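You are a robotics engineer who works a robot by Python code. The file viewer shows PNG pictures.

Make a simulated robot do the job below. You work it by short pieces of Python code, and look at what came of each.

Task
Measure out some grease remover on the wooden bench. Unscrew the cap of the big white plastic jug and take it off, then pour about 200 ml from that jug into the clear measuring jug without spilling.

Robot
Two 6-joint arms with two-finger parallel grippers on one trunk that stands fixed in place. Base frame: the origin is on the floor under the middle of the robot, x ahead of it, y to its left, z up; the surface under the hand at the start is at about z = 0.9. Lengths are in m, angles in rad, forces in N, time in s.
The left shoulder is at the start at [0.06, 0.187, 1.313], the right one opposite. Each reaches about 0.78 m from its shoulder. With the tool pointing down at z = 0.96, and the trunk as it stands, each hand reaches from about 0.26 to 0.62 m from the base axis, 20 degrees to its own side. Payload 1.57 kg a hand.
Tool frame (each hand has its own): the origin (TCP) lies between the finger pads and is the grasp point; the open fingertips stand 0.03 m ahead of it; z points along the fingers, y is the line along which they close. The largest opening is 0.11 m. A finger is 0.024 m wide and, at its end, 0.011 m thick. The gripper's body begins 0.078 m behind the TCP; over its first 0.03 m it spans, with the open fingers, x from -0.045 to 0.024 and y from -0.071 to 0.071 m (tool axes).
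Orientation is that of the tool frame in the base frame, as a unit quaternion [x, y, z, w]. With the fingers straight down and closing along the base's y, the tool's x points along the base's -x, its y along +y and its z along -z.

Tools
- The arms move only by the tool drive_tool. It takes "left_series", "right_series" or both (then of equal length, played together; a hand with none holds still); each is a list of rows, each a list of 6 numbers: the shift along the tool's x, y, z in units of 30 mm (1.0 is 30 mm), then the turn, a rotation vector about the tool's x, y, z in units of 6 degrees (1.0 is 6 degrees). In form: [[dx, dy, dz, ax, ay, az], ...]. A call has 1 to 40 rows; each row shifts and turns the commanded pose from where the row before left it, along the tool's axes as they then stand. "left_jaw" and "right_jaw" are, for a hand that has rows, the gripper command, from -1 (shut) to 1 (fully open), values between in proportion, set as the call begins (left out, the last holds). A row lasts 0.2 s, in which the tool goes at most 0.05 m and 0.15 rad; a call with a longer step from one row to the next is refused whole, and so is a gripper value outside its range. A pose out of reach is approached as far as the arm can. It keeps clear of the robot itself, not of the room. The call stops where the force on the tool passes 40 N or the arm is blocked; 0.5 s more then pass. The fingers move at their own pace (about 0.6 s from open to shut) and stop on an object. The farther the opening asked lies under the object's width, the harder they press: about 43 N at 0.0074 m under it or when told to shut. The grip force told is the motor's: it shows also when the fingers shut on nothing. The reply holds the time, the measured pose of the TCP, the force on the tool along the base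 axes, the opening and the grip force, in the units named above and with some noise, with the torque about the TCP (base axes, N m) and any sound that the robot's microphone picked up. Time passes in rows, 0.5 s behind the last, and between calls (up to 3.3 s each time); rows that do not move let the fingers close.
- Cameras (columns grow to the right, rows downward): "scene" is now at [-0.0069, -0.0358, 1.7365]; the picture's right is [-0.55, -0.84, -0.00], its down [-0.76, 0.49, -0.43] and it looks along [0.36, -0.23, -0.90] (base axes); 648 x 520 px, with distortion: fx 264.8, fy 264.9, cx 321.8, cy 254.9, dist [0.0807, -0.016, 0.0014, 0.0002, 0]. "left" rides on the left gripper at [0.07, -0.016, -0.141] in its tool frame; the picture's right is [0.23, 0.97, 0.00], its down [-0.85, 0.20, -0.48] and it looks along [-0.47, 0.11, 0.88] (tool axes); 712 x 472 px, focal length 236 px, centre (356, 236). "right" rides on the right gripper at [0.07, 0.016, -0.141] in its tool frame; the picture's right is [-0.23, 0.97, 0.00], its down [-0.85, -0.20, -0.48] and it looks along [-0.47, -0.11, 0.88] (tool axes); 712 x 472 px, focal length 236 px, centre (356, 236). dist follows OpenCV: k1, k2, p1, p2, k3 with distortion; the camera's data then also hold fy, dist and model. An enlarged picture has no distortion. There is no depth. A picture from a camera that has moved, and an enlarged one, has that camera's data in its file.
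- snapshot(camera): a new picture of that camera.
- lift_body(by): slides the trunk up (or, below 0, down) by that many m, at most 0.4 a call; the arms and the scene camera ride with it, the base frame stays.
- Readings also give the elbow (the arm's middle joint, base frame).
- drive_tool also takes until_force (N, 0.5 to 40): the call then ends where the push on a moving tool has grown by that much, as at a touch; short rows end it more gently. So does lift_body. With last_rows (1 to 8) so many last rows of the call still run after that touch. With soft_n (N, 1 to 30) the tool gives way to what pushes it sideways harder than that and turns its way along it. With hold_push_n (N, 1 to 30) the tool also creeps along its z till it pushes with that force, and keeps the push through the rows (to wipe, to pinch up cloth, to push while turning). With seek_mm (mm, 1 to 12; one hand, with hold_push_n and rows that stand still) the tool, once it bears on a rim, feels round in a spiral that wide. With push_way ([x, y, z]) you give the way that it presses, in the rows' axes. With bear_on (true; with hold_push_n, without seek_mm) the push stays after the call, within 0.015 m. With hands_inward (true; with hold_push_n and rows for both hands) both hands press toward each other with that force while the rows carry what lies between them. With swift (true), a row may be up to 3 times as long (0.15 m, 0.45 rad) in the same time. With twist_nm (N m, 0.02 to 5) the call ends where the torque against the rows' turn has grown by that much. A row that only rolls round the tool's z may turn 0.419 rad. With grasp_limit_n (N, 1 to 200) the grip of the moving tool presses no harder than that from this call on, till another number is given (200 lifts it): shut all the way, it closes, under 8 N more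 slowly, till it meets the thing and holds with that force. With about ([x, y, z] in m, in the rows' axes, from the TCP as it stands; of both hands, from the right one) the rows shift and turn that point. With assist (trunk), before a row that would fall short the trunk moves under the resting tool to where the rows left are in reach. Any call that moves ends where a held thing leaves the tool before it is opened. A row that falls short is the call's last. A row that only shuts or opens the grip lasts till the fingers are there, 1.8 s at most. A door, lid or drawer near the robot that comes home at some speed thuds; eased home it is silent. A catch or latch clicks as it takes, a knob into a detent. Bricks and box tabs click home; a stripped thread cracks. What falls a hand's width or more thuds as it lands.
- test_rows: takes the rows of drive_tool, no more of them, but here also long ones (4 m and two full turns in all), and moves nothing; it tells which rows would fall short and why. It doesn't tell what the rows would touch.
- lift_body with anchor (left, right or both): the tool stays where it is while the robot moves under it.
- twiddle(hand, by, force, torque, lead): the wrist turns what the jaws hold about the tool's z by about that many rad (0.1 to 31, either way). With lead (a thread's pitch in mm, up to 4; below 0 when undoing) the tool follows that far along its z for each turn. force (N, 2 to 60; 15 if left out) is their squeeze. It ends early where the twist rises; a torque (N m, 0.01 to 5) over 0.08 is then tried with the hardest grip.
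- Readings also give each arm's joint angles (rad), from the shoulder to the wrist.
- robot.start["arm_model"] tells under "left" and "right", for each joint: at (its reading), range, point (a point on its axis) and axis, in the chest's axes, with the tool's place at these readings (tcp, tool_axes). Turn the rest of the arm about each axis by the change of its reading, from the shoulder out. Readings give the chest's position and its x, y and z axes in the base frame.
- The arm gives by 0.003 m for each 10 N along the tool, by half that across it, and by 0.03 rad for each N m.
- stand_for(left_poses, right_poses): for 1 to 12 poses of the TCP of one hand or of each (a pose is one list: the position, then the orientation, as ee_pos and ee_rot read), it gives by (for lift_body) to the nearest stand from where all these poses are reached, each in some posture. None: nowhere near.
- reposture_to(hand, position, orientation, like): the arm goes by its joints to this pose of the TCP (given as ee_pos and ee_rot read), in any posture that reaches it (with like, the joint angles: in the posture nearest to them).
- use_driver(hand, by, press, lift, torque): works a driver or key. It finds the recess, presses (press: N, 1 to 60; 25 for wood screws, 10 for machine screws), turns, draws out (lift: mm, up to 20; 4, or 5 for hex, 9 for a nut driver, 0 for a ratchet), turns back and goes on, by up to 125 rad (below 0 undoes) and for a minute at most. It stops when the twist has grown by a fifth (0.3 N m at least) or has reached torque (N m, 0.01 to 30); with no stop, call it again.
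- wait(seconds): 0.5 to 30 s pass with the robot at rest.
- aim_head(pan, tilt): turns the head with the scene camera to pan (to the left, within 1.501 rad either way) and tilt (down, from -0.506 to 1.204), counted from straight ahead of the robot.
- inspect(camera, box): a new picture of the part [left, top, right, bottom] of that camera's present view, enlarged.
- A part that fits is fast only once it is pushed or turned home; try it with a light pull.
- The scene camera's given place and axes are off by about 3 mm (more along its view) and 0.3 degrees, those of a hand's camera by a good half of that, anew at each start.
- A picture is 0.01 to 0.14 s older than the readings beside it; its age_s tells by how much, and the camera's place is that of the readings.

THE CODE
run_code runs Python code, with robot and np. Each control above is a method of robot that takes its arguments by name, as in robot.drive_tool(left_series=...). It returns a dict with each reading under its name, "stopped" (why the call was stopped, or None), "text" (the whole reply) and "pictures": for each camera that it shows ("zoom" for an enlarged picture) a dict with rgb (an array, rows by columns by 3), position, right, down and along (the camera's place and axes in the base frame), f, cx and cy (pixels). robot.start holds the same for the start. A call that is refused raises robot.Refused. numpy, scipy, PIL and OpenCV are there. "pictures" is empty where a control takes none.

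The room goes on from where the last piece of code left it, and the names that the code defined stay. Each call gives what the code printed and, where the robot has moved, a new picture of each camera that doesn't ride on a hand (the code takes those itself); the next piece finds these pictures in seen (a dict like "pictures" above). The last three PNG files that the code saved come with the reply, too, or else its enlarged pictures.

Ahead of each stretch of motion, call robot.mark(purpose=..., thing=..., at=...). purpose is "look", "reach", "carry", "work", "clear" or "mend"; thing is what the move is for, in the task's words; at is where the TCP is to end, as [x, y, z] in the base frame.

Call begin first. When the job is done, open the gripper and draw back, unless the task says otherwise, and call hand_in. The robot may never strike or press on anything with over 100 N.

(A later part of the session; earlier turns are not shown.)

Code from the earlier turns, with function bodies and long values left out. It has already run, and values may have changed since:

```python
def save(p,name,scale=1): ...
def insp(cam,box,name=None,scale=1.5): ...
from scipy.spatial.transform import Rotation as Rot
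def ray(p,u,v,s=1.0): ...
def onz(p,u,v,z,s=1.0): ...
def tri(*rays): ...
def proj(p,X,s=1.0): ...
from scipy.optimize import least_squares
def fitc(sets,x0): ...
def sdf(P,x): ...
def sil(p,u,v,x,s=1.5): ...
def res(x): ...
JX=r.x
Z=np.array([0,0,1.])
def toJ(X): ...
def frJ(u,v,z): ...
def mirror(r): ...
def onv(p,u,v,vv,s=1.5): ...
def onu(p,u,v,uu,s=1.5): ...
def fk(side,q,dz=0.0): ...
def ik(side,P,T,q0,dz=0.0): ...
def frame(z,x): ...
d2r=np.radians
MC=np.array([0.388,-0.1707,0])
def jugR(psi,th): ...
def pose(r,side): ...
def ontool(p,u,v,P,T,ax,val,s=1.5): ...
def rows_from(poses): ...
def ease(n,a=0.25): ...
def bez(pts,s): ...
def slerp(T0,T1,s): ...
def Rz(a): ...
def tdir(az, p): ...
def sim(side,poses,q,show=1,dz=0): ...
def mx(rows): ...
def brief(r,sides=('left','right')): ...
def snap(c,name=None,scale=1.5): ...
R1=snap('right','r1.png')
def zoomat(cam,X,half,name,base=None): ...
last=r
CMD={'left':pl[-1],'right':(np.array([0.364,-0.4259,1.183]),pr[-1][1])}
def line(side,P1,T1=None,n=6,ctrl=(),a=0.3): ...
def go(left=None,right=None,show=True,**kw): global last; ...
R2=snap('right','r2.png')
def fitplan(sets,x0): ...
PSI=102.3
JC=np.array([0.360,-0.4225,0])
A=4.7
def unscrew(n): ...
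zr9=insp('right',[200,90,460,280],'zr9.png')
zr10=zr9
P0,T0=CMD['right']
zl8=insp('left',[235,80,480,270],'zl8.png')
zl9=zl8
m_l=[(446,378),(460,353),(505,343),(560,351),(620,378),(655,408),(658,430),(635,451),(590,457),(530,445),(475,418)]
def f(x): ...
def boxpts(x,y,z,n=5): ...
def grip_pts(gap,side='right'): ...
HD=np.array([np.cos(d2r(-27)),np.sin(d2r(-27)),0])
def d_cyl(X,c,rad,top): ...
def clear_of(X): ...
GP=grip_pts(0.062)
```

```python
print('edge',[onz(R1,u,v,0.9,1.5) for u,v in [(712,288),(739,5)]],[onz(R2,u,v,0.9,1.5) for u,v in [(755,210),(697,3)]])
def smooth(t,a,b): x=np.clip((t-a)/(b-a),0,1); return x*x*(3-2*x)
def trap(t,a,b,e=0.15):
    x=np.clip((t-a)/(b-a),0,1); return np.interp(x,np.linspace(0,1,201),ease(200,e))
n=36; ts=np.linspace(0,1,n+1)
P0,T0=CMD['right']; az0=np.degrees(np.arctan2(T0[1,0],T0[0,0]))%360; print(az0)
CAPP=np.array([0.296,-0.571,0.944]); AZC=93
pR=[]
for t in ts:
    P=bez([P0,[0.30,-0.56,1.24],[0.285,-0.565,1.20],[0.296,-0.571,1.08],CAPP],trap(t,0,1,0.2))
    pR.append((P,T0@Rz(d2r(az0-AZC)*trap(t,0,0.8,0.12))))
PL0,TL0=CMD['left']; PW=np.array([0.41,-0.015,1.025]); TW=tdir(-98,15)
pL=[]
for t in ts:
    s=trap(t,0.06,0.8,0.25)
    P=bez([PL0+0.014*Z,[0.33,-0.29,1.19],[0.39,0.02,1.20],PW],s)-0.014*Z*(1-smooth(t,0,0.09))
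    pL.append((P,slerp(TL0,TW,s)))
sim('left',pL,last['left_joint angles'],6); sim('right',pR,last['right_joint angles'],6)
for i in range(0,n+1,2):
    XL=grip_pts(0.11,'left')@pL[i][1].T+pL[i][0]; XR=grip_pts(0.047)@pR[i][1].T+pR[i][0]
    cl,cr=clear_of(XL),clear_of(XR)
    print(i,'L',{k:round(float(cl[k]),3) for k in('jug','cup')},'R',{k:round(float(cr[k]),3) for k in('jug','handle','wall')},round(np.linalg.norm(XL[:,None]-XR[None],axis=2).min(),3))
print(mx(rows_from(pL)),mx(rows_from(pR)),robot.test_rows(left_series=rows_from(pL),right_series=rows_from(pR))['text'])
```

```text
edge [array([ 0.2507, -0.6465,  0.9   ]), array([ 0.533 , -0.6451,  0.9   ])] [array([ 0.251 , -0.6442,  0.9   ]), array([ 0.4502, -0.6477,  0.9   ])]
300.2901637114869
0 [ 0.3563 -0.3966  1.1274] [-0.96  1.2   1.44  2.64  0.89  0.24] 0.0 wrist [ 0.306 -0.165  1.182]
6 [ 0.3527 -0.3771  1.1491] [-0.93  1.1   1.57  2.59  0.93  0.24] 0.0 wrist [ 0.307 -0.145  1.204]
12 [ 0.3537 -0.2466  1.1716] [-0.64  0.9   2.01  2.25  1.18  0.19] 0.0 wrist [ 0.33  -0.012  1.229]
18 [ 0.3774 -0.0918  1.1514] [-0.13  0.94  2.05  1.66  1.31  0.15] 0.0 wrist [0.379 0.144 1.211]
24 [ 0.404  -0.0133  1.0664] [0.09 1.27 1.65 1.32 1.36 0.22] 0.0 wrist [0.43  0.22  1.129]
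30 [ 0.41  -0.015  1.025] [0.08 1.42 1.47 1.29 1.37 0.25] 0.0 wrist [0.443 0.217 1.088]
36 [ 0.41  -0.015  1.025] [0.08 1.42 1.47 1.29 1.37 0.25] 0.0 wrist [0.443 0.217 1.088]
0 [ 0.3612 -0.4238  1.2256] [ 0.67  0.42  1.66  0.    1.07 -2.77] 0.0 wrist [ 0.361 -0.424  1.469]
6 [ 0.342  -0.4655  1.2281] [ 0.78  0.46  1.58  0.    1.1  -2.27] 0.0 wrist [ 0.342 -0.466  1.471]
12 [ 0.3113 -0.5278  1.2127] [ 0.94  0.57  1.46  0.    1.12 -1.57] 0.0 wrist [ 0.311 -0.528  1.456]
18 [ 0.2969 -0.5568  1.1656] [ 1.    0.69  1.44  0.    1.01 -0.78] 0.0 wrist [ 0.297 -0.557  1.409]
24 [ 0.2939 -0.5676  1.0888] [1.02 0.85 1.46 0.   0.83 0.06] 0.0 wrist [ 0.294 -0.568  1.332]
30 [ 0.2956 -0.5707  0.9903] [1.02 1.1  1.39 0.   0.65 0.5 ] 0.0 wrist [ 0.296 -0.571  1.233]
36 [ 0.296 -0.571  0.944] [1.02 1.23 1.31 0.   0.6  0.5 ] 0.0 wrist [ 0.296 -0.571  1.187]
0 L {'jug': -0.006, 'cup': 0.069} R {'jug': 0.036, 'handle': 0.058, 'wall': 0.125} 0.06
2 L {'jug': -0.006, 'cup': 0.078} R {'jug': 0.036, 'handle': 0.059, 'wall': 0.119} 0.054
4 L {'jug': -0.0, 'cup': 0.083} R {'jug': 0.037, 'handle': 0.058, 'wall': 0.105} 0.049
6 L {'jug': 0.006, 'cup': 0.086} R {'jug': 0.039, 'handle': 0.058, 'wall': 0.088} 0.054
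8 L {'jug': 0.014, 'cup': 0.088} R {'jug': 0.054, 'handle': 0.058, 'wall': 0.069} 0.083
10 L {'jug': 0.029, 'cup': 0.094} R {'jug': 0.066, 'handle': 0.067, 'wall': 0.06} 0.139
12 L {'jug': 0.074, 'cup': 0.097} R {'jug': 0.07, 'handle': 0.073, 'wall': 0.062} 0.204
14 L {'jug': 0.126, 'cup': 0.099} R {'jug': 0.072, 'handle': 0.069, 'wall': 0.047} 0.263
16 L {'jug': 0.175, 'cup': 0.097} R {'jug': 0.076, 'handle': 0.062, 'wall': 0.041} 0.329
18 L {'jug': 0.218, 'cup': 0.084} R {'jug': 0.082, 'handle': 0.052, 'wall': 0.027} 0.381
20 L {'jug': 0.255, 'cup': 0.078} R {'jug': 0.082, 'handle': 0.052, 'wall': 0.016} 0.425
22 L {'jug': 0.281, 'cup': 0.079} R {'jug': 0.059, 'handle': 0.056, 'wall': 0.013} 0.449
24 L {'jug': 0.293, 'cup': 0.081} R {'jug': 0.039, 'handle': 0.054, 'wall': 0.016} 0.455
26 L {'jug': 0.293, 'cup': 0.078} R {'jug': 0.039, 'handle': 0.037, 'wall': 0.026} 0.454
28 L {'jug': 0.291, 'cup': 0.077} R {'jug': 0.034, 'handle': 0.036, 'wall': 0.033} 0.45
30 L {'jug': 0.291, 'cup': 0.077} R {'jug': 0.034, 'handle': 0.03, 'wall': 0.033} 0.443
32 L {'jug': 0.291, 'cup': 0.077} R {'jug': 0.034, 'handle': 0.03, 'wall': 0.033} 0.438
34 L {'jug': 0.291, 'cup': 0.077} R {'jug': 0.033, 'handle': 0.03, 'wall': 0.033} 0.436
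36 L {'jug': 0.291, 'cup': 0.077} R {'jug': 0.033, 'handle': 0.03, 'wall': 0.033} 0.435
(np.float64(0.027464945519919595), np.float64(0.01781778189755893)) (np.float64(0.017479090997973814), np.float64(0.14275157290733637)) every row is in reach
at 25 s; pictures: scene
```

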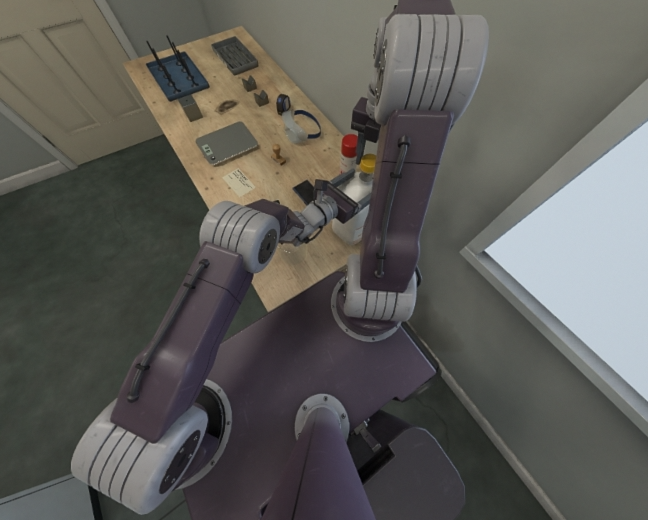

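```python
pR=[]
for t in ts:
    P=bez([P0,[0.30,-0.47,1.24],[0.255,-0.52,1.23],[0.285,-0.573,1.12],CAPP],trap(t,0,1,0.2))
    pR.append((P,T0@Rz(d2r(az0-AZC)*trap(t,0,0.76,0.1))))
pL=[]
for t in ts:
    s=trap(t,0.08,0.8,0.25)
    P=bez([PL0+0.018*Z,[0.33,-0.29,1.19],[0.39,0.0,1.17],PW],s)-0.018*Z*(1-smooth(t,0,0.12))
    pL.append((P,slerp(TL0,TW,s)))
cs=[clear_of(grip_pts(0.047)@T.T+P) for P,T in pR]; mn={k:round(float(min(c[k] for c in cs)),3) for k in cs[0]}; print(mn)
cl=min(clear_of(grip_pts(0.11,'left')@T.T+P)['cup'] for P,T in pL); print(cl,mx(rows_from(pR)))
if min(mn.values())>0.022 and cl>0.04:
    robot.mark(purpose='carry',thing='cap of the big white plastic jug',at=[0.296,-0.571,0.933])
    r=go(left=pL,right=pR,left_jaw=1.0)
    L3=snap('left','l3.png'); R3=snap('right','r3.png')
```

```text
{'jug': 0.033, 'handle': 0.03, 'cup': 0.22, 'can': 0.175, 'wall': 0.033}
0.0633361848720728 (np.float64(0.02066424294197343), np.float64(0.14692559550696593))
t 32.7 stopped None chest [0.0013, -0.0014, 1.3132]
  left [0.4085, -0.0151, 1.0257] [-0.52, 0.597, -0.403, -0.459] [0.0, -0.3, 0.9] [-0.02, -0.03, 0.02] 0.1097 0.1 [0.086, 1.417, 0.0, 1.484, 1.297, 1.374, 0.234]
  right [0.2936, -0.5703, 0.9451] [0.69, 0.724, 0.002, -0.001] [0.2, -0.4, 0.1] [-0.02, 0.04, -0.02] 0.0466 42.9 [1.025, 1.223, 0.0, 1.326, 0.003, 0.59, 0.494]
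["left joints allow a turn about the tool's z of: [3.142, -2.618]", "right joints allow a turn about the tool's z of: [2.443, -3.491]"]
at 33 s; pictures: scene, l3.png, r3.png
```

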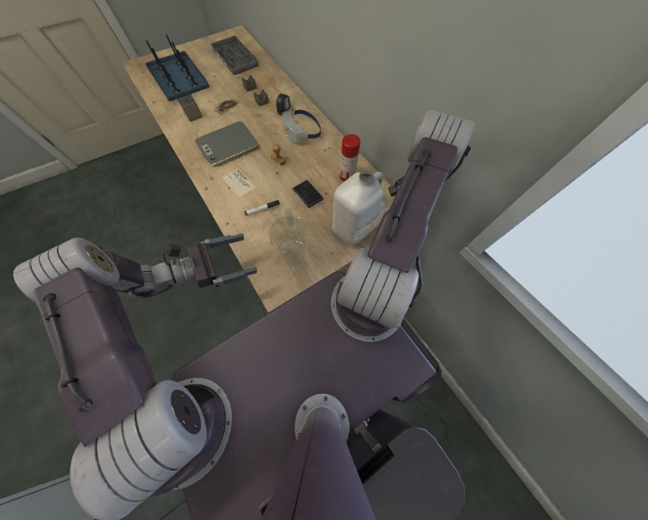

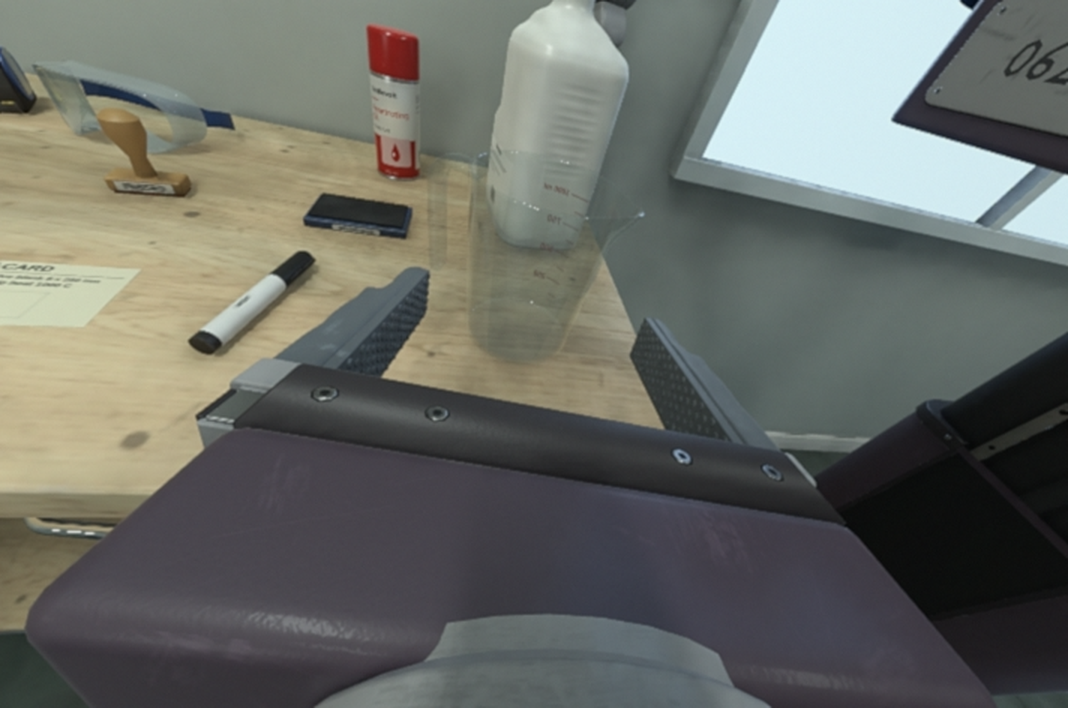

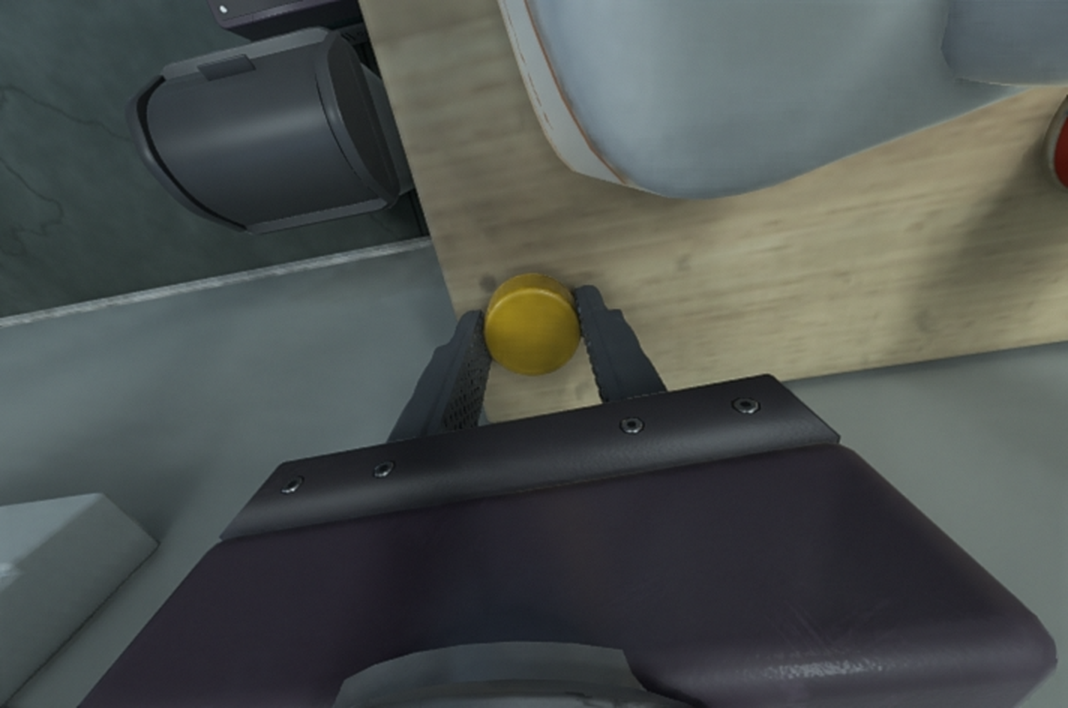

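```python
P0,T0=CMD['right']
r=go(right=[(P0+s*np.array([0.003,0,-0.018]),T0) for s in np.linspace(0,1,9)],until_force=2.5)
zs8=insp('scene',[320,155,410,255],'zs8.png'); zl10=insp('left',[280,0,460,180],'zl10.png')
print('window corner',tri(ray(L3,672,178,1.5),ray(R3,158,545,1.5)),tri(ray(L3,684,160,1.5),ray(R3,98,492,1.5)))
```

```text
t 34.6 stopped stopped in row 7 (right hand): the force on the tool changed by as much as was asked; the commanded pose now lies on the row's line, as far along as the tool got chest [0.0014, -0.0014, 1.3131]
  left [0.4085, -0.0152, 1.0256] [-0.52, 0.597, -0.403, -0.459] [0.1, 0.5, 0.2] [0.0, 0.0, -0.03] 0.1097 0.0 [0.086, 1.417, 0.0, 1.484, 1.297, 1.374, 0.234]
  right [0.2984, -0.5721, 0.9329] [0.69, 0.724, 0.001, -0.001] [-0.4, -0.1, 0.4] [-0.04, 0.01, -0.02] 0.0466 42.9 [1.019, 1.265, 0.0, 1.285, 0.003, 0.59, 0.501]
["right joints allow a turn about the tool's z of: [2.443, -3.491]", "stopped in row 7 (right hand): the force on the tool changed by as much as was asked; the commanded pose now lies on the row's line, as far along as the tool got"]
window corner (array([ 0.0459, -0.66  ,  0.9528]), [0.0005736587238611059, 0.0005736587238611138]) (array([ 0.0822, -0.5921,  0.9887]), [0.015898583846016813, 0.015898583846016973])
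at 35 s; pictures: scene, zs8.png, zl10.png
```

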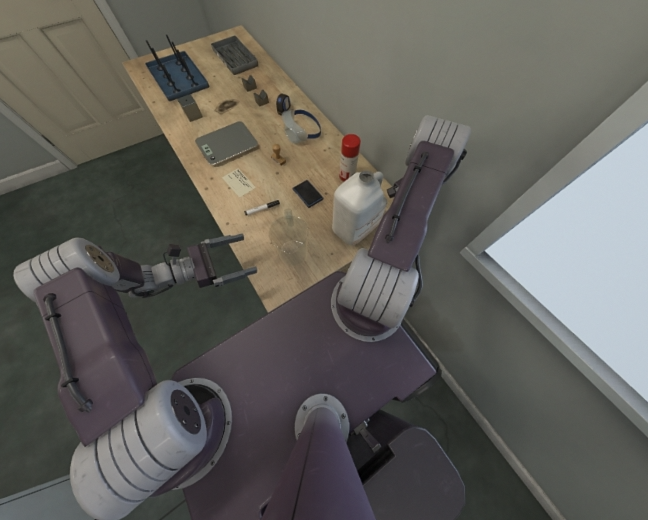

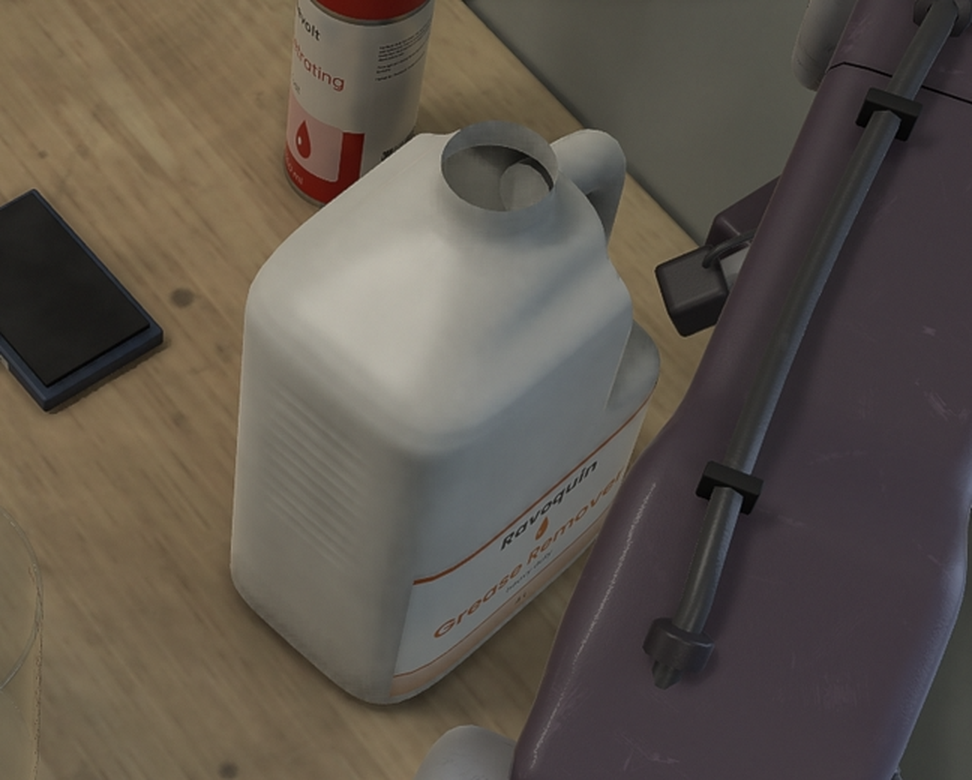

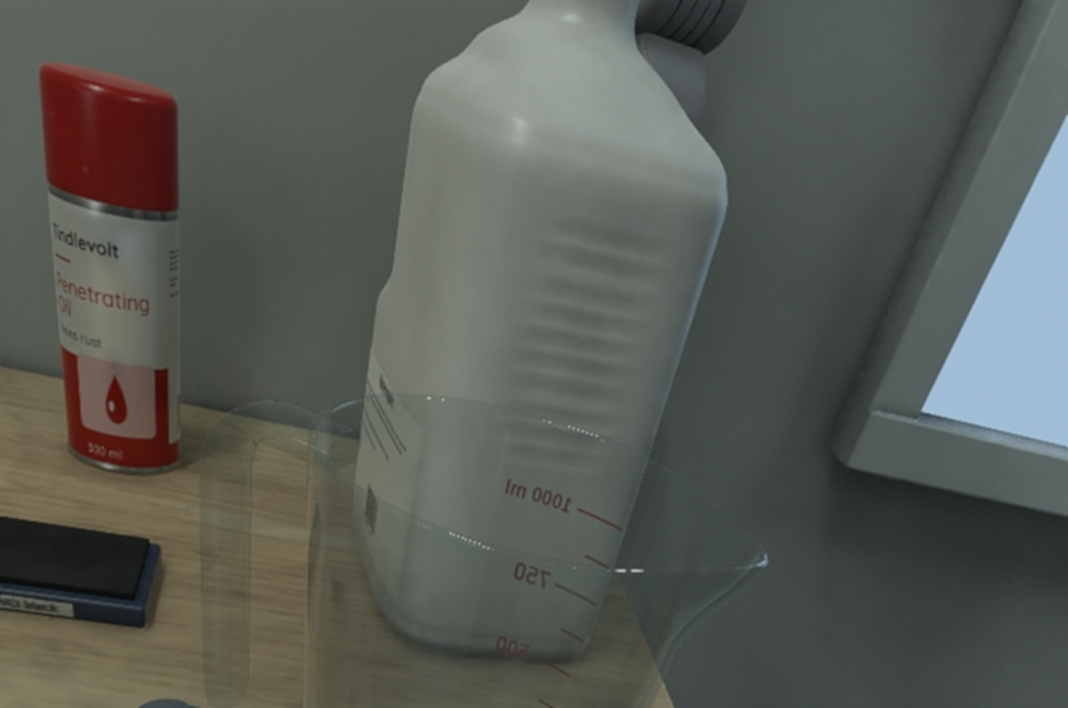

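```python
m_s=[(441,165),(455,135),(497,121),(540,135),(557,168),(545,197),(503,211),(460,197)]
print('mouth',fitc([(zs8,m_s,1.5),(zl9,m_l,1.5)],[0.36,-0.42,1.157,0.02]))
def f(x):
    xx=np.r_[x,JX[3:6]]; out=[]
    for u,v in [(245,320),(238,440),(231,560)]: out.append(sil(zs8,u,v,xx))
    for u,v in [(408,140),(400,210),(372,350),(360,440),(720,230),(660,420),(610,580)]: out.append(sil(zl10,u,v,xx))
    for u,v in [(255,620),(300,660),(345,692),(440,680),(500,630),(570,572)]: out.append(sdf(onz(zs8,u,v,0.908,1.5),xx))
    return out
rr_=least_squares(f,[0.36,-0.42,1.78]); print(rr_.x[:2],np.degrees(rr_.x[2]),rr_.fun)
for z in (1.025,1.03): print('low from behind',fitplan([(zr10,z,[(447,215),(458,130),(480,55),(540,13),(620,17),(740,32),(800,58),(824,130),(821,250)])],[0.36,-0.42,1.8]))
print('cut corners',toJ(onz(zr10,402,266,1.105,1.5)),toJ(onz(zr10,860,320,1.105,1.5)))
print('cut foot',onv(zr10,445,227,-0.058),onv(zr10,821,272,0.058),onv(zs8,605,408,0.058),onv(zs8,632,308,0.058))
print('handle w',toJ(onz(zr10,600,150,1.11,1.5)),toJ(onz(zr10,703,160,1.11,1.5)),'end',toJ(onz(zr10,660,26,1.08,1.5)))
print('handle scene',[onv(zs8,*q,0) for q in [(625,165),(615,215),(608,248),(590,129)]])
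print('handle r3',onv(R3,943,40,0.012),onv(R3,1000,85,0.005))
```

```text
mouth (array([ 0.3586, -0.4228,  1.1576,  0.0209]), np.float64(0.0010153447086433266))
[ 0.3575 -0.4226] 98.02523791011272 [ 0.0004  0.     -0.0004 -0.0031 -0.0036  0.0015  0.002  -0.0001  0.0005  0.0014  0.0014  0.0001 -0.003  -0.0009 -0.0014 -0.0018]
low from behind (array([ 0.36  , -0.4208]), np.float64(101.60773996347348), np.float64(0.001583917693512835), np.float64(0.0005202177705345019))
low from behind (array([ 0.3601, -0.4202]), np.float64(101.2105953917641), np.float64(0.0014529890382943933), np.float64(0.00013608199299791586))
cut corners [-0.0225 -0.0583  1.105 ] [-0.0179  0.0574  1.105 ]
cut foot [-0.0236 -0.058   1.0496] [-0.0189  0.058   1.0484] [-0.0247  0.058   1.0438] [-0.0193  0.058   1.1122]
handle w [-0.0528 -0.0108  1.11  ] [-0.0525  0.0129  1.11  ] end [-0.0795  0.0014  1.08  ]
handle scene [array([-0.0967, -0.    ,  1.0816]), array([-0.101,  0.   ,  1.048]), array([-0.1036, -0.    ,  1.0248]), array([-0.0599, -0.    ,  1.1304])]
handle r3 [-0.0725  0.012   1.0249] [-0.0807  0.005   1.0258]
at 35 s; pictures: none, as the robot has not moved
```

```python
PSI=100.0; JC=np.array([0.3588,-0.422,0]); U=np.array([np.cos(d2r(PSI)),np.sin(d2r(PSI)),0]); V=np.cross(Z,U)
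LIP=np.array([0.021,0,0.2576])
def rrect(a,b,r,n=72):
    out=[]
    for t in np.linspace(0,2*np.pi,n,endpoint=False):
        d=np.array([np.cos(t),np.sin(t)]); s=np.linspace(0,0.12,600); P=s[:,None]*d
        out.append(P[np.argmin(np.abs(sdf(P,[0,0,0,a,b,r])))])
    return np.array(out)
B=rrect(0.0845,0.059,0.03); C=rrect(0.022,0.022,0.022)
JP=[np.c_[B,np.full(72,z)] for z in np.linspace(0,0.207,30)]+[np.c_[B*(1-s)+C*s,np.full(72,0.207+s*0.044)] for s in np.linspace(0,1,14)]+[np.c_[C,np.full(72,0.258)]]
JP=np.vstack(JP)
def cupclear(X): return min(d_cyl(X,MC,0.061,1.047).min(),min(d_cyl(X,MC+k*HD,0.012,1.046).min() for k in (0.065,0.075,0.087)),d_cyl(X,MC-0.06*HD,0.013,1.05).min())
def jugpose(psi,th,back=0.027,gap=0.012):
    RJ=jugR(d2r(psi),d2r(th)); lip=MC-back*np.array([np.cos(d2r(psi)),np.sin(d2r(psi)),0])
    for z in np.arange(1.05,1.3,0.002):
        X=(JP-LIP)@RJ.T+lip+z*Z
        if cupclear(X)>=gap and X[:,2].min()>0.925: return lip+z*Z,RJ
G=np.array([-0.072,0,0.17])
for p in (10,15,20):
    Tj=frame([0,-np.cos(d2r(p)),-np.sin(d2r(p))],[0,0,1])
    for psi in (110,118,126):
        o=[]
        for th in (85,100,112):
            lip,RJ=jugpose(psi,th); q,e=ik('right',lip+RJ@(G-LIP),RJ@Tj,[0.7,1,0,2.3,2,1.7,-1.8])
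            o.append((th,round(lip[2],3),q[[3,4,5,6]].round(2).tolist(),round(e,3)))
        print(p,psi,*[f"{a} z{b} {c} e{d}" for a,b,c,d in o],sep=' | ')
```

```text
10 | 110 | 85 z1.12 [2.57, 2.11, 1.75, -1.79] e0.001 | 100 z1.094 [2.57, 2.08, 1.88, -2.17] e0.008 | 112 z1.078 [2.57, 2.05, 1.99, -2.48] e0.013
10 | 118 | 85 z1.126 [2.45, 2.0, 1.64, -1.66] e0.0 | 100 z1.108 [2.53, 2.0, 1.74, -2.03] e0.0 | 112 z1.088 [2.57, 1.99, 1.84, -2.36] e0.0
10 | 126 | 85 z1.128 [2.32, 1.88, 1.57, -1.54] e0.0 | 100 z1.112 [2.41, 1.89, 1.65, -1.9] e0.0 | 112 z1.094 [2.46, 1.87, 1.72, -2.22] e0.0
15 | 110 | 85 z1.12 [2.57, 2.19, 1.82, -1.81] e0.012 | 100 z1.094 [2.57, 2.17, 2.01, -2.2] e0.016 | 112 z1.078 [2.57, 2.07, 2.01, -2.47] e0.022
15 | 118 | 85 z1.126 [2.52, 2.13, 1.69, -1.72] e0.0 | 100 z1.108 [2.57, 2.1, 1.84, -2.08] e0.003 | 112 z1.088 [2.57, 2.05, 1.96, -2.41] e0.006
15 | 126 | 85 z1.128 [2.4, 2.0, 1.6, -1.6] e0.0 | 100 z1.112 [2.47, 1.99, 1.72, -1.97] e0.0 | 112 z1.094 [2.51, 1.96, 1.82, -2.3] e0.0
20 | 110 | 85 z1.12 [2.57, 2.3, 1.91, -1.82] e0.022 | 100 z1.094 [2.57, 2.22, 2.01, -2.17] e0.026 | 112 z1.078 [2.57, 2.09, 2.01, -2.46] e0.036
20 | 118 | 85 z1.126 [2.57, 2.24, 1.76, -1.74] e0.004 | 100 z1.108 [2.57, 2.19, 1.95, -2.11] e0.011 | 112 z1.088 [2.57, 2.09, 2.01, -2.42] e0.015
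20 | 126 | 85 z1.128 [2.47, 2.13, 1.64, -1.65] e0.0 | 100 z1.112 [2.53, 2.11, 1.81, -2.03] e0.0 | 112 z1.094 [2.55, 2.05, 1.95, -2.36] e0.0
at 35 s; pictures: none, as the robot has not moved
```

```python
for dz in (0,0.04):
 for p in (0,5):
    Tj=frame([0,-np.cos(d2r(p)),-np.sin(d2r(p))],[0,0,1])
    for psi in (95,102,110):
        o=[]
        for th in (85,100,112):
            lip,RJ=jugpose(psi,th); q,e=ik('right',lip+RJ@(G-LIP),RJ@Tj,[0.7,1,0,2.3,2,1.7,-1.8],dz)
            o.append((th,round(lip[2],3),q[[3,4,5,6]].round(2).tolist(),round(e,3)))
        print(dz,p,psi,*[f"{a} z{b} {c} e{d}" for a,b,c,d in o],sep=' | ')
print('frame front corner',tri(ray(zl10,872,412,1.5),ray(seen['scene'],466,248)),tri(ray(zl10,845,466,1.5),ray(seen['scene'],460,253)), onz(R3,98,492,0.955,1.5),onz(R3,158,545,0.955,1.5))
```

```text
0 | 0 | 95 | 85 z1.12 [2.57, 1.98, 1.82, -1.92] e0.018 | 100 z1.092 [2.57, 1.99, 1.92, -2.27] e0.027 | 112 z1.078 [2.57, 2.0, 2.01, -2.55] e0.035
0 | 0 | 102 | 85 z1.12 [2.56, 1.98, 1.73, -1.83] e0.0 | 100 z1.092 [2.57, 1.97, 1.79, -2.17] e0.01 | 112 z1.078 [2.57, 1.96, 1.85, -2.45] e0.02
0 | 0 | 110 | 85 z1.12 [2.42, 1.88, 1.63, -1.68] e0.0 | 100 z1.094 [2.5, 1.9, 1.68, -2.05] e0.0 | 112 z1.078 [2.57, 1.93, 1.73, -2.35] e0.001
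0 | 5 | 95 | 85 z1.12 [2.57, 2.06, 1.92, -1.96] e0.029 | 100 z1.092 [2.57, 2.05, 2.01, -2.31] e0.034 | 112 z1.078 [2.57, 2.0, 2.01, -2.56] e0.042
0 | 5 | 102 | 85 z1.12 [2.57, 2.05, 1.79, -1.86] e0.011 | 100 z1.092 [2.57, 2.04, 1.91, -2.22] e0.018 | 112 z1.078 [2.57, 2.03, 2.01, -2.52] e0.025
0 | 5 | 110 | 85 z1.12 [2.5, 1.99, 1.68, -1.75] e0.0 | 100 z1.094 [2.56, 2.01, 1.77, -2.12] e0.0 | 112 z1.078 [2.57, 1.98, 1.85, -2.42] e0.008
0.04 | 0 | 95 | 85 z1.12 [2.57, 2.04, 1.89, -2.03] e0.002 | 100 z1.092 [2.57, 2.06, 1.99, -2.36] e0.008 | 112 z1.078 [2.57, 2.04, 2.01, -2.61] e0.017
0.04 | 0 | 102 | 85 z1.12 [2.47, 1.97, 1.76, -1.9] e0.0 | 100 z1.092 [2.53, 2.0, 1.83, -2.26] e0.0 | 112 z1.078 [2.57, 2.03, 1.92, -2.55] e0.002
0.04 | 0 | 110 | 85 z1.12 [2.34, 1.87, 1.66, -1.76] e0.0 | 100 z1.094 [2.41, 1.9, 1.71, -2.12] e0.0 | 112 z1.078 [2.48, 1.92, 1.76, -2.43] e0.0
0.04 | 5 | 95 | 85 z1.12 [2.57, 2.13, 2.0, -2.05] e0.011 | 100 z1.092 [2.57, 2.08, 2.01, -2.36] e0.018 | 112 z1.078 [2.57, 2.03, 2.01, -2.62] e0.029
0.04 | 5 | 102 | 85 z1.12 [2.54, 2.08, 1.85, -1.95] e0.0 | 100 z1.092 [2.57, 2.1, 1.97, -2.31] e0.0 | 112 z1.078 [2.57, 2.07, 2.01, -2.58] e0.009
0.04 | 5 | 110 | 85 z1.12 [2.41, 1.98, 1.72, -1.82] e0.0 | 100 z1.094 [2.47, 1.99, 1.81, -2.19] e0.0 | 112 z1.078 [2.51, 2.0, 1.89, -2.5] e0.0
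frame front corner (array([ 0.0677, -0.6063,  1.0033]), [0.0008183368242184453, 0.000818336824218404]) (array([ 0.0687, -0.607 ,  0.9659]), [0.0008384201714484614, 0.0008384201714484925]) [ 0.0509 -0.6104  0.955 ] [ 0.0514 -0.6568  0.955 ]
at 35 s; pictures: none, as the robot has not moved
```

```python
P0,T0=CMD['right']
PG0=frJ(-0.081,0.064,1.088); TG0=tdir(PSI-90,17)
n=26; ts=np.linspace(0,1,n+1); pR=[]
for t in ts:
    P=bez([P0,P0+0.10*Z,[0.275,-0.53,1.08],PG0],trap(t,0.07,1,0.2))
    pR.append((P,slerp(T0,TG0,trap(t,0.22,1,0.2))))
qs=sim('right',pR,last['right_joint angles'],4)
ok=True
for i,(P,T) in enumerate(pR):
    X=grip_pts(0.062)@T.T+P; c=clear_of(X); c['frame']=np.hypot(np.maximum(X[:,0]-0.06,0),np.maximum(X[:,1]+0.607,0)).min(); c['cap']=d_cyl(X,P0,0.0235,0.923).min()
    if i%2==0: print(i,{k:round(float(c[k]),3) for k in('jug','handle','wall','frame','cap')})
    ok&=min(c['wall'],c['frame'])>0.02 and min(c['jug'],c['handle'])>0.007
t_=robot.test_rows(right_series=rows_from(pR))['text']; print(mx(rows_from(pR)),t_,ok)
if ok and t_.startswith('every row'):
    robot.mark(purpose='reach',thing='handle of the big white plastic jug',at=frJ(-0.072,0,1.07).tolist())
    r=go(right=pR,right_jaw=0.12)
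    R4=snap('right','r4.png'); zr11=insp('right',[200,90,500,300],'zr11.png')
```

```text
0 [ 0.2984 -0.5721  0.9329] [1.02 1.27 1.27 0.   0.6  0.5 ] 0.0 wrist [ 0.298 -0.573  1.176]
4 [ 0.2984 -0.572   0.9404] [1.02 1.25 1.29 0.   0.61 0.5 ] 0.0 wrist [ 0.298 -0.573  1.183]
8 [ 0.2963 -0.5678  0.9853] [1.04 1.12 1.36 0.08 0.68 0.46] 0.0 wrist [ 0.288 -0.579  1.228]
12 [ 0.2924 -0.5561  1.0286] [1.2  1.07 1.35 0.43 0.9  0.35] 0.0 wrist [ 0.229 -0.614  1.256]
16 [ 0.2908 -0.5405  1.0597] [1.35 1.06 1.41 0.75 1.08 0.33] 0.0 wrist [ 0.161 -0.624  1.247]
20 [ 0.296  -0.5245  1.0794] [1.46 1.09 1.56 1.06 1.19 0.3 ] 0.0 wrist [ 0.107 -0.602  1.211]
24 [ 0.3077 -0.514   1.0874] [1.51 1.15 1.72 1.34 1.29 0.25] 0.0 wrist [ 0.082 -0.56   1.166]
26 [ 0.3098 -0.5129  1.088 ] [1.52 1.16 1.75 1.39 1.31 0.24] 0.0 wrist [ 0.081 -0.553  1.159]
0 {'jug': 0.03, 'handle': 0.025, 'wall': 0.032, 'frame': 0.18, 'cap': 0.008}
2 {'jug': 0.03, 'handle': 0.025, 'wall': 0.032, 'frame': 0.18, 'cap': 0.008}
4 {'jug': 0.034, 'handle': 0.025, 'wall': 0.032, 'frame': 0.18, 'cap': 0.008}
6 {'jug': 0.033, 'handle': 0.025, 'wall': 0.033, 'frame': 0.179, 'cap': 0.01}
8 {'jug': 0.037, 'handle': 0.027, 'wall': 0.03, 'frame': 0.172, 'cap': 0.032}
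10 {'jug': 0.042, 'handle': 0.04, 'wall': 0.009, 'frame': 0.154, 'cap': 0.052}
12 {'jug': 0.038, 'handle': 0.051, 'wall': -0.01, 'frame': 0.12, 'cap': 0.069}
14 {'jug': 0.034, 'handle': 0.05, 'wall': -0.022, 'frame': 0.081, 'cap': 0.087}
16 {'jug': 0.027, 'handle': 0.047, 'wall': -0.024, 'frame': 0.046, 'cap': 0.104}
18 {'jug': 0.022, 'handle': 0.044, 'wall': -0.017, 'frame': 0.015, 'cap': 0.121}
20 {'jug': 0.018, 'handle': 0.042, 'wall': -0.001, 'frame': 0.0, 'cap': 0.137}
22 {'jug': 0.022, 'handle': 0.033, 'wall': 0.023, 'frame': 0.0, 'cap': 0.144}
24 {'jug': 0.024, 'handle': 0.022, 'wall': 0.043, 'frame': 0.0, 'cap': 0.146}
26 {'jug': 0.022, 'handle': 0.019, 'wall': 0.051, 'frame': 0.006, 'cap': 0.147}
(np.float64(0.013075243944416611), np.float64(0.1137195218312344)) every row is in reach False
at 35 s; pictures: scene
```

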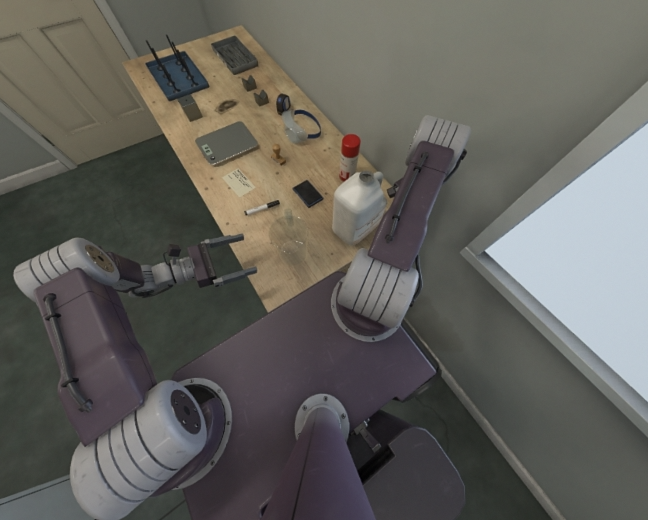

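```python
PG0=frJ(-0.081,0.060,1.088); TG0=tdir(5,24)
roll0=Rot.from_matrix(tdir(-5,90).T@T0).as_rotvec()[2]; print(np.degrees(roll0))
n=26; ts=np.linspace(0,1,n+1); pR=[]
for t in ts:
    P=bez([P0,P0+0.09*Z,[0.268,-0.545,1.07],PG0],trap(t,0.07,1,0.2))
    s=trap(t,0.22,1,0.2)
    pR.append((P,tdir(-5+10*s*s,90-66*s)@Rz(roll0*(1-trap(t,0.25,0.95,0.2)))))
pR[0]=(P0,T0)
qs=sim('right',pR,last['right_joint angles'],4)
def wristclear(P,T):
    W=P-0.243*T[:,2]; return min(W[1]+0.652,np.hypot(max(W[0]-0.06,0),W[1]+0.607))
ok=True
for i,(P,T) in enumerate(pR):
    X=grip_pts(0.062)@T.T+P; c=clear_of(X); c['wrist']=wristclear(P,T); c['cap']=d_cyl(X,P0,0.0235,0.923).min()
    if i%2==0: print(i,{k:round(float(c[k]),3) for k in('jug','handle','wall','wrist','cap')})
    ok&=c['wall']>0.02 and c['wrist']>0.075 and min(c['jug'],c['handle'])>0.01
t_=robot.test_rows(right_series=rows_from(pR))['text']; print(mx(rows_from(pR)),t_,ok)
if ok and t_.startswith('every row'):
    robot.mark(purpose='reach',thing='handle of the big white plastic jug',at=frJ(-0.072,0,1.07).tolist())
    r=go(right=pR,right_jaw=0.12)
    R4=snap('right','r4.png'); zr11=insp('right',[200,90,500,300],'zr11.png')
```

```text
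-97.7547809739636
0 [ 0.2984 -0.5721  0.9329] [1.02 1.27 1.27 0.   0.6  0.5 ] 0.0 wrist [ 0.298 -0.573  1.176]
4 [ 0.2983 -0.572   0.9397] [1.02 1.25 1.29 0.   0.6  0.51] 0.0 wrist [ 0.298 -0.572  1.183]
8 [ 0.2957 -0.5692  0.9806] [1.04 1.11 1.43 0.07 0.58 0.46] 0.0 wrist [ 0.285 -0.568  1.223]
12 [ 0.2906 -0.5604  1.0214] [1.17 0.93 1.71 0.66 0.44 0.19] 0.0 wrist [ 0.219 -0.555  1.253]
16 [ 0.2886 -0.5469  1.0526] [ 1.31  0.86  1.89  1.26  0.59 -0.08] 0.0 wrist [ 0.154 -0.541  1.255]
20 [ 0.2955 -0.5297  1.0749] [1.43 0.9  1.95 1.46 0.87 0.03] 0.0 wrist [ 0.11  -0.532  1.232]
24 [ 0.3109 -0.5143  1.0868] [1.48 1.02 1.91 1.49 1.12 0.22] 0.0 wrist [ 0.093 -0.531  1.193]
26 [ 0.3138 -0.5122  1.088 ] [1.48 1.05 1.9  1.49 1.16 0.21] 0.0 wrist [ 0.093 -0.532  1.187]
0 {'jug': 0.03, 'handle': 0.025, 'wall': 0.032, 'wrist': 0.079, 'cap': 0.008}
2 {'jug': 0.03, 'handle': 0.024, 'wall': 0.032, 'wrist': 0.08, 'cap': 0.008}
4 {'jug': 0.033, 'handle': 0.025, 'wall': 0.032, 'wrist': 0.08, 'cap': 0.008}
6 {'jug': 0.033, 'handle': 0.025, 'wall': 0.033, 'wrist': 0.081, 'cap': 0.008}
8 {'jug': 0.034, 'handle': 0.029, 'wall': 0.037, 'wrist': 0.084, 'cap': 0.028}
10 {'jug': 0.037, 'handle': 0.032, 'wall': 0.034, 'wrist': 0.09, 'cap': 0.046}
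12 {'jug': 0.046, 'handle': 0.046, 'wall': 0.03, 'wrist': 0.097, 'cap': 0.06}
14 {'jug': 0.044, 'handle': 0.067, 'wall': 0.029, 'wrist': 0.104, 'cap': 0.073}
16 {'jug': 0.029, 'handle': 0.067, 'wall': 0.033, 'wrist': 0.111, 'cap': 0.088}
18 {'jug': 0.012, 'handle': 0.054, 'wall': 0.04, 'wrist': 0.099, 'cap': 0.105}
20 {'jug': 0.008, 'handle': 0.04, 'wall': 0.049, 'wrist': 0.09, 'cap': 0.124}
22 {'jug': 0.017, 'handle': 0.024, 'wall': 0.061, 'wrist': 0.086, 'cap': 0.137}
24 {'jug': 0.022, 'handle': 0.014, 'wall': 0.067, 'wrist': 0.083, 'cap': 0.141}
26 {'jug': 0.019, 'handle': 0.011, 'wall': 0.068, 'wrist': 0.082, 'cap': 0.143}
(np.float64(0.011923621359848379), np.float64(0.13364723872050777)) every row is in reach False
at 35 s; pictures: scene
```

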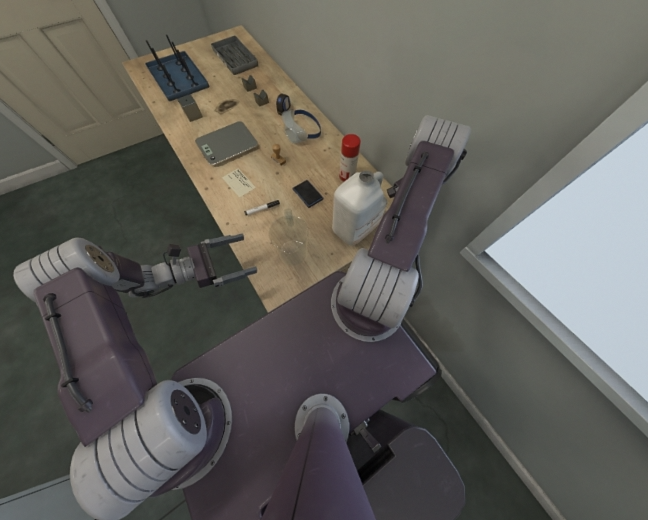

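```python
pR=[]
for t in ts:
    P=bez([P0,P0+0.10*Z,[0.268,-0.55,1.105],PG0],trap(t,0.08,1,0.2))
    s=trap(t,0.22,1,0.2)
    pR.append((P,tdir(-5+10*s*s,90-66*s)@Rz(roll0*(1-trap(t,0.25,0.95,0.2)))))
pR[0]=(P0,T0)
cs=[clear_of(grip_pts(0.062)@T.T+P) for P,T in pR]; mn={k:round(float(min(c[k] for c in cs)),3) for k in cs[0]}; w=min(wristclear(*a) for a in pR); print(mn,w)
t_=robot.test_rows(right_series=rows_from(pR))['text']; print(t_)
if mn['jug']>0.014 and mn['wall']>0.02 and w>0.075 and t_.startswith('every row'):
    robot.mark(purpose='reach',thing='handle of the big white plastic jug',at=frJ(-0.072,0,1.07).tolist())
    r=go(right=pR,right_jaw=0.12)
    R4=snap('right','r4.png'); zr11=insp('right',[200,90,500,300],'zr11.png')
```

```text
{'jug': 0.018, 'handle': 0.011, 'cup': 0.238, 'can': 0.172, 'wall': 0.027} 0.07921298698961687
every row is in reach
t 40.9 stopped None chest [0.001, -0.0007, 1.3127]
  left [0.4083, -0.0152, 1.0258] [-0.519, 0.598, -0.402, -0.459] [-0.2, 0.4, -0.5] [-0.01, 0.0, 0.01] 0.1097 0.0 [0.086, 1.419, 0.0, 1.482, 1.297, 1.374, 0.236]
  right [0.3114, -0.5097, 1.089] [0.838, 0.039, 0.544, -0.023] [0.1, -0.2, 0.2] [0.01, 0.0, 0.0] 0.0613 0.0 [1.485, 1.038, 0.0, 1.92, 1.489, 1.161, 0.195]
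["right joints allow a turn about the tool's z of: [2.793, -3.142]"]
at 41 s; pictures: scene, r4.png, zr11.png
```

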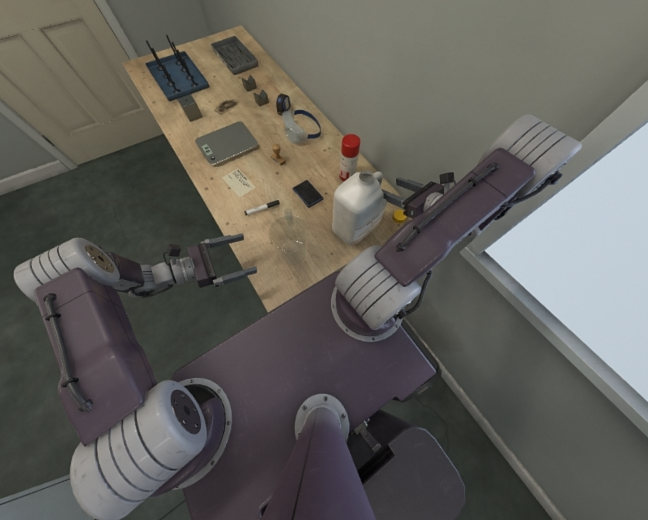

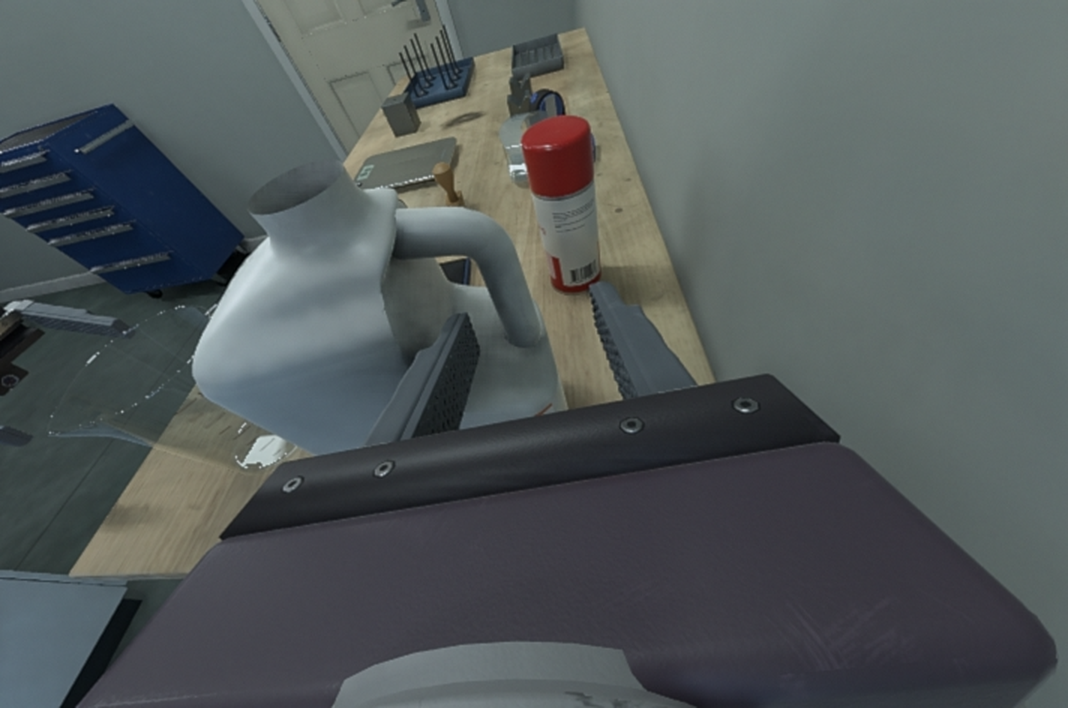

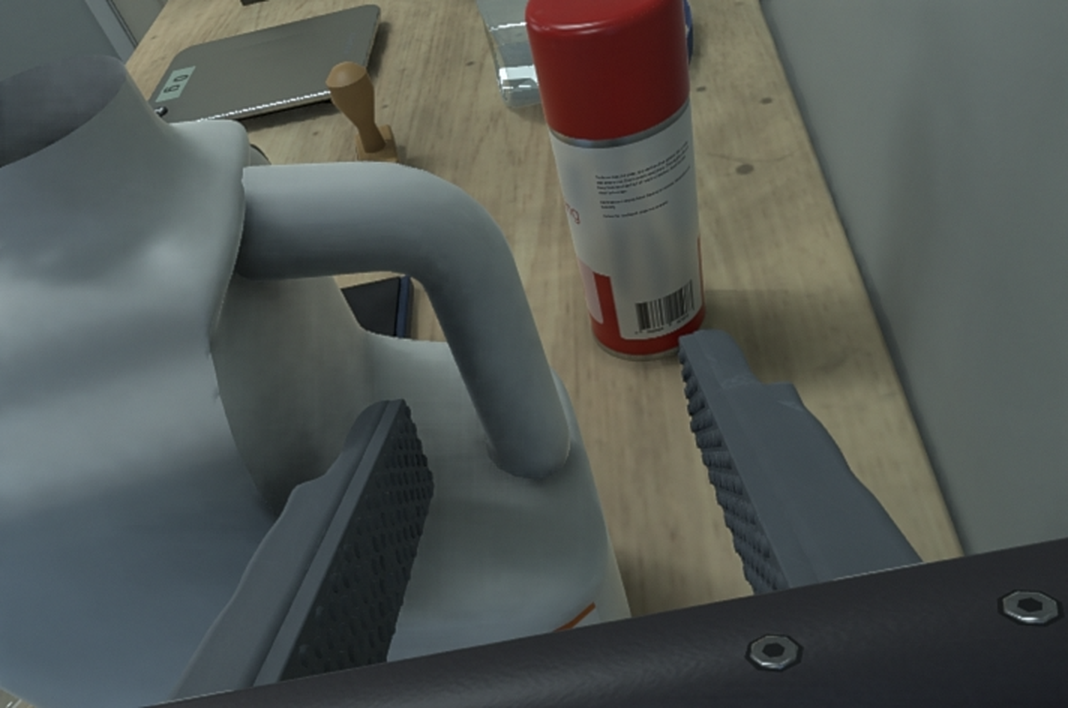

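```python
print('outer'); 
for q in [(250,166),(350,161),(420,168),(470,197),(505,237),(525,300),(548,365),(567,425),(570,450)]: print(q,onv(zr11,*q,0))
print('inner')
for q in [(245,277),(330,275),(390,270),(418,280),(440,325),(465,382),(488,440)]: print(q,onv(zr11,*q,0))
print('foot',onv(zr11,535,479,0.012),'cut',onv(zr11,212,355,0.041),onv(zr11,245,470,0.057),onv(zr11,365,330,-0.058),onv(zr11,335,280,-0.058))
m_r=[(247,207),(262,187),(295,167),(330,161),(343,168),(330,187),(295,206),(260,214)]
print('mouth',fitc([(zs8,m_s,1.5),(zl9,m_l,1.5),(R4,m_r,1.5)],[0.36,-0.42,1.157,0.02]))
print(toJ(np.array(last['right_ee_pos'])))
```

```text
outer
(250, 166) [-0.0339 -0.      1.1346]
(350, 161) [-0.0534  0.      1.1297]
(420, 168) [-0.0667  0.      1.1239]
(470, 197) [-0.075   0.      1.1142]
(505, 237) [-0.0799  0.      1.102 ]
(525, 300) [-0.0802  0.      1.0829]
(548, 365) [-0.0811  0.      1.0595]
(567, 425) [-0.0815 -0.      1.034 ]
(570, 450) [-0.0802  0.      1.0226]
inner
(245, 277) [-0.0201 -0.      1.1109]
(330, 275) [-0.0381  0.      1.1053]
(390, 270) [-0.0516  0.      1.1021]
(418, 280) [-0.0569 -0.      1.0973]
(440, 325) [-0.0576  0.      1.0827]
(465, 382) [-0.0579  0.      1.0617]
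(488, 440) [-0.0576  0.      1.0369]
foot [-0.0681  0.012   1.0279] cut [-0.0227  0.041   1.1225] [-0.0222  0.057   1.1073] [-0.0234 -0.058   1.044 ] [-0.0222 -0.058   1.0657]
mouth (array([ 0.3583, -0.4235,  1.1569,  0.0209]), np.float64(0.001146432254142713))
[-0.0781  0.0619  1.089 ]
at 41 s; pictures: none, as the robot has not moved
```

```python
P0,T0=CMD['right']
PG=frJ(-0.0693,0.0,1.067); TG=tdir(9.5,3)
n=12; ts=np.linspace(0,1,n+1)
pR=[(bez([P0,frJ(-0.069,0.048,1.078),PG],trap(t,0,1,0.25)),slerp(T0,TG,trap(t,0.1,1,0.25))) for t in ts]
print(min(wristclear(*a) for a in pR),robot.test_rows(right_series=rows_from(pR))['text'])
r=go(right=pR,right_jaw=0.044/0.055-1,until_force=4)
print(toJ(np.array(r['right_ee_pos'])))
zr12=insp('right',[200,90,500,300],'zr12.png'); zs9=insp('scene',[330,155,420,245],'zs9.png')
```

```text
0.08221632399087712 every row is in reach
t 44.5 stopped None chest [0.0014, -0.0008, 1.3127]
  left [0.4086, -0.0151, 1.0256] [-0.52, 0.598, -0.402, -0.459] [-0.9, 0.7, -0.5] [0.01, 0.01, 0.03] 0.1097 0.1 [0.086, 1.419, 0.0, 1.482, 1.297, 1.374, 0.236]
  right [0.3699, -0.4865, 1.0676] [0.723, 0.063, 0.685, -0.057] [-0.6, 1.3, -0.5] [-0.02, -0.02, 0.03] 0.0444 0.1 [1.37, 1.403, 0.0, 1.634, 1.597, 1.517, 0.099]
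["right joints allow a turn about the tool's z of: [2.793, -2.967]"]
[-0.0654  0.0003  1.0676]
at 45 s; pictures: scene, zr12.png, zs9.png
```

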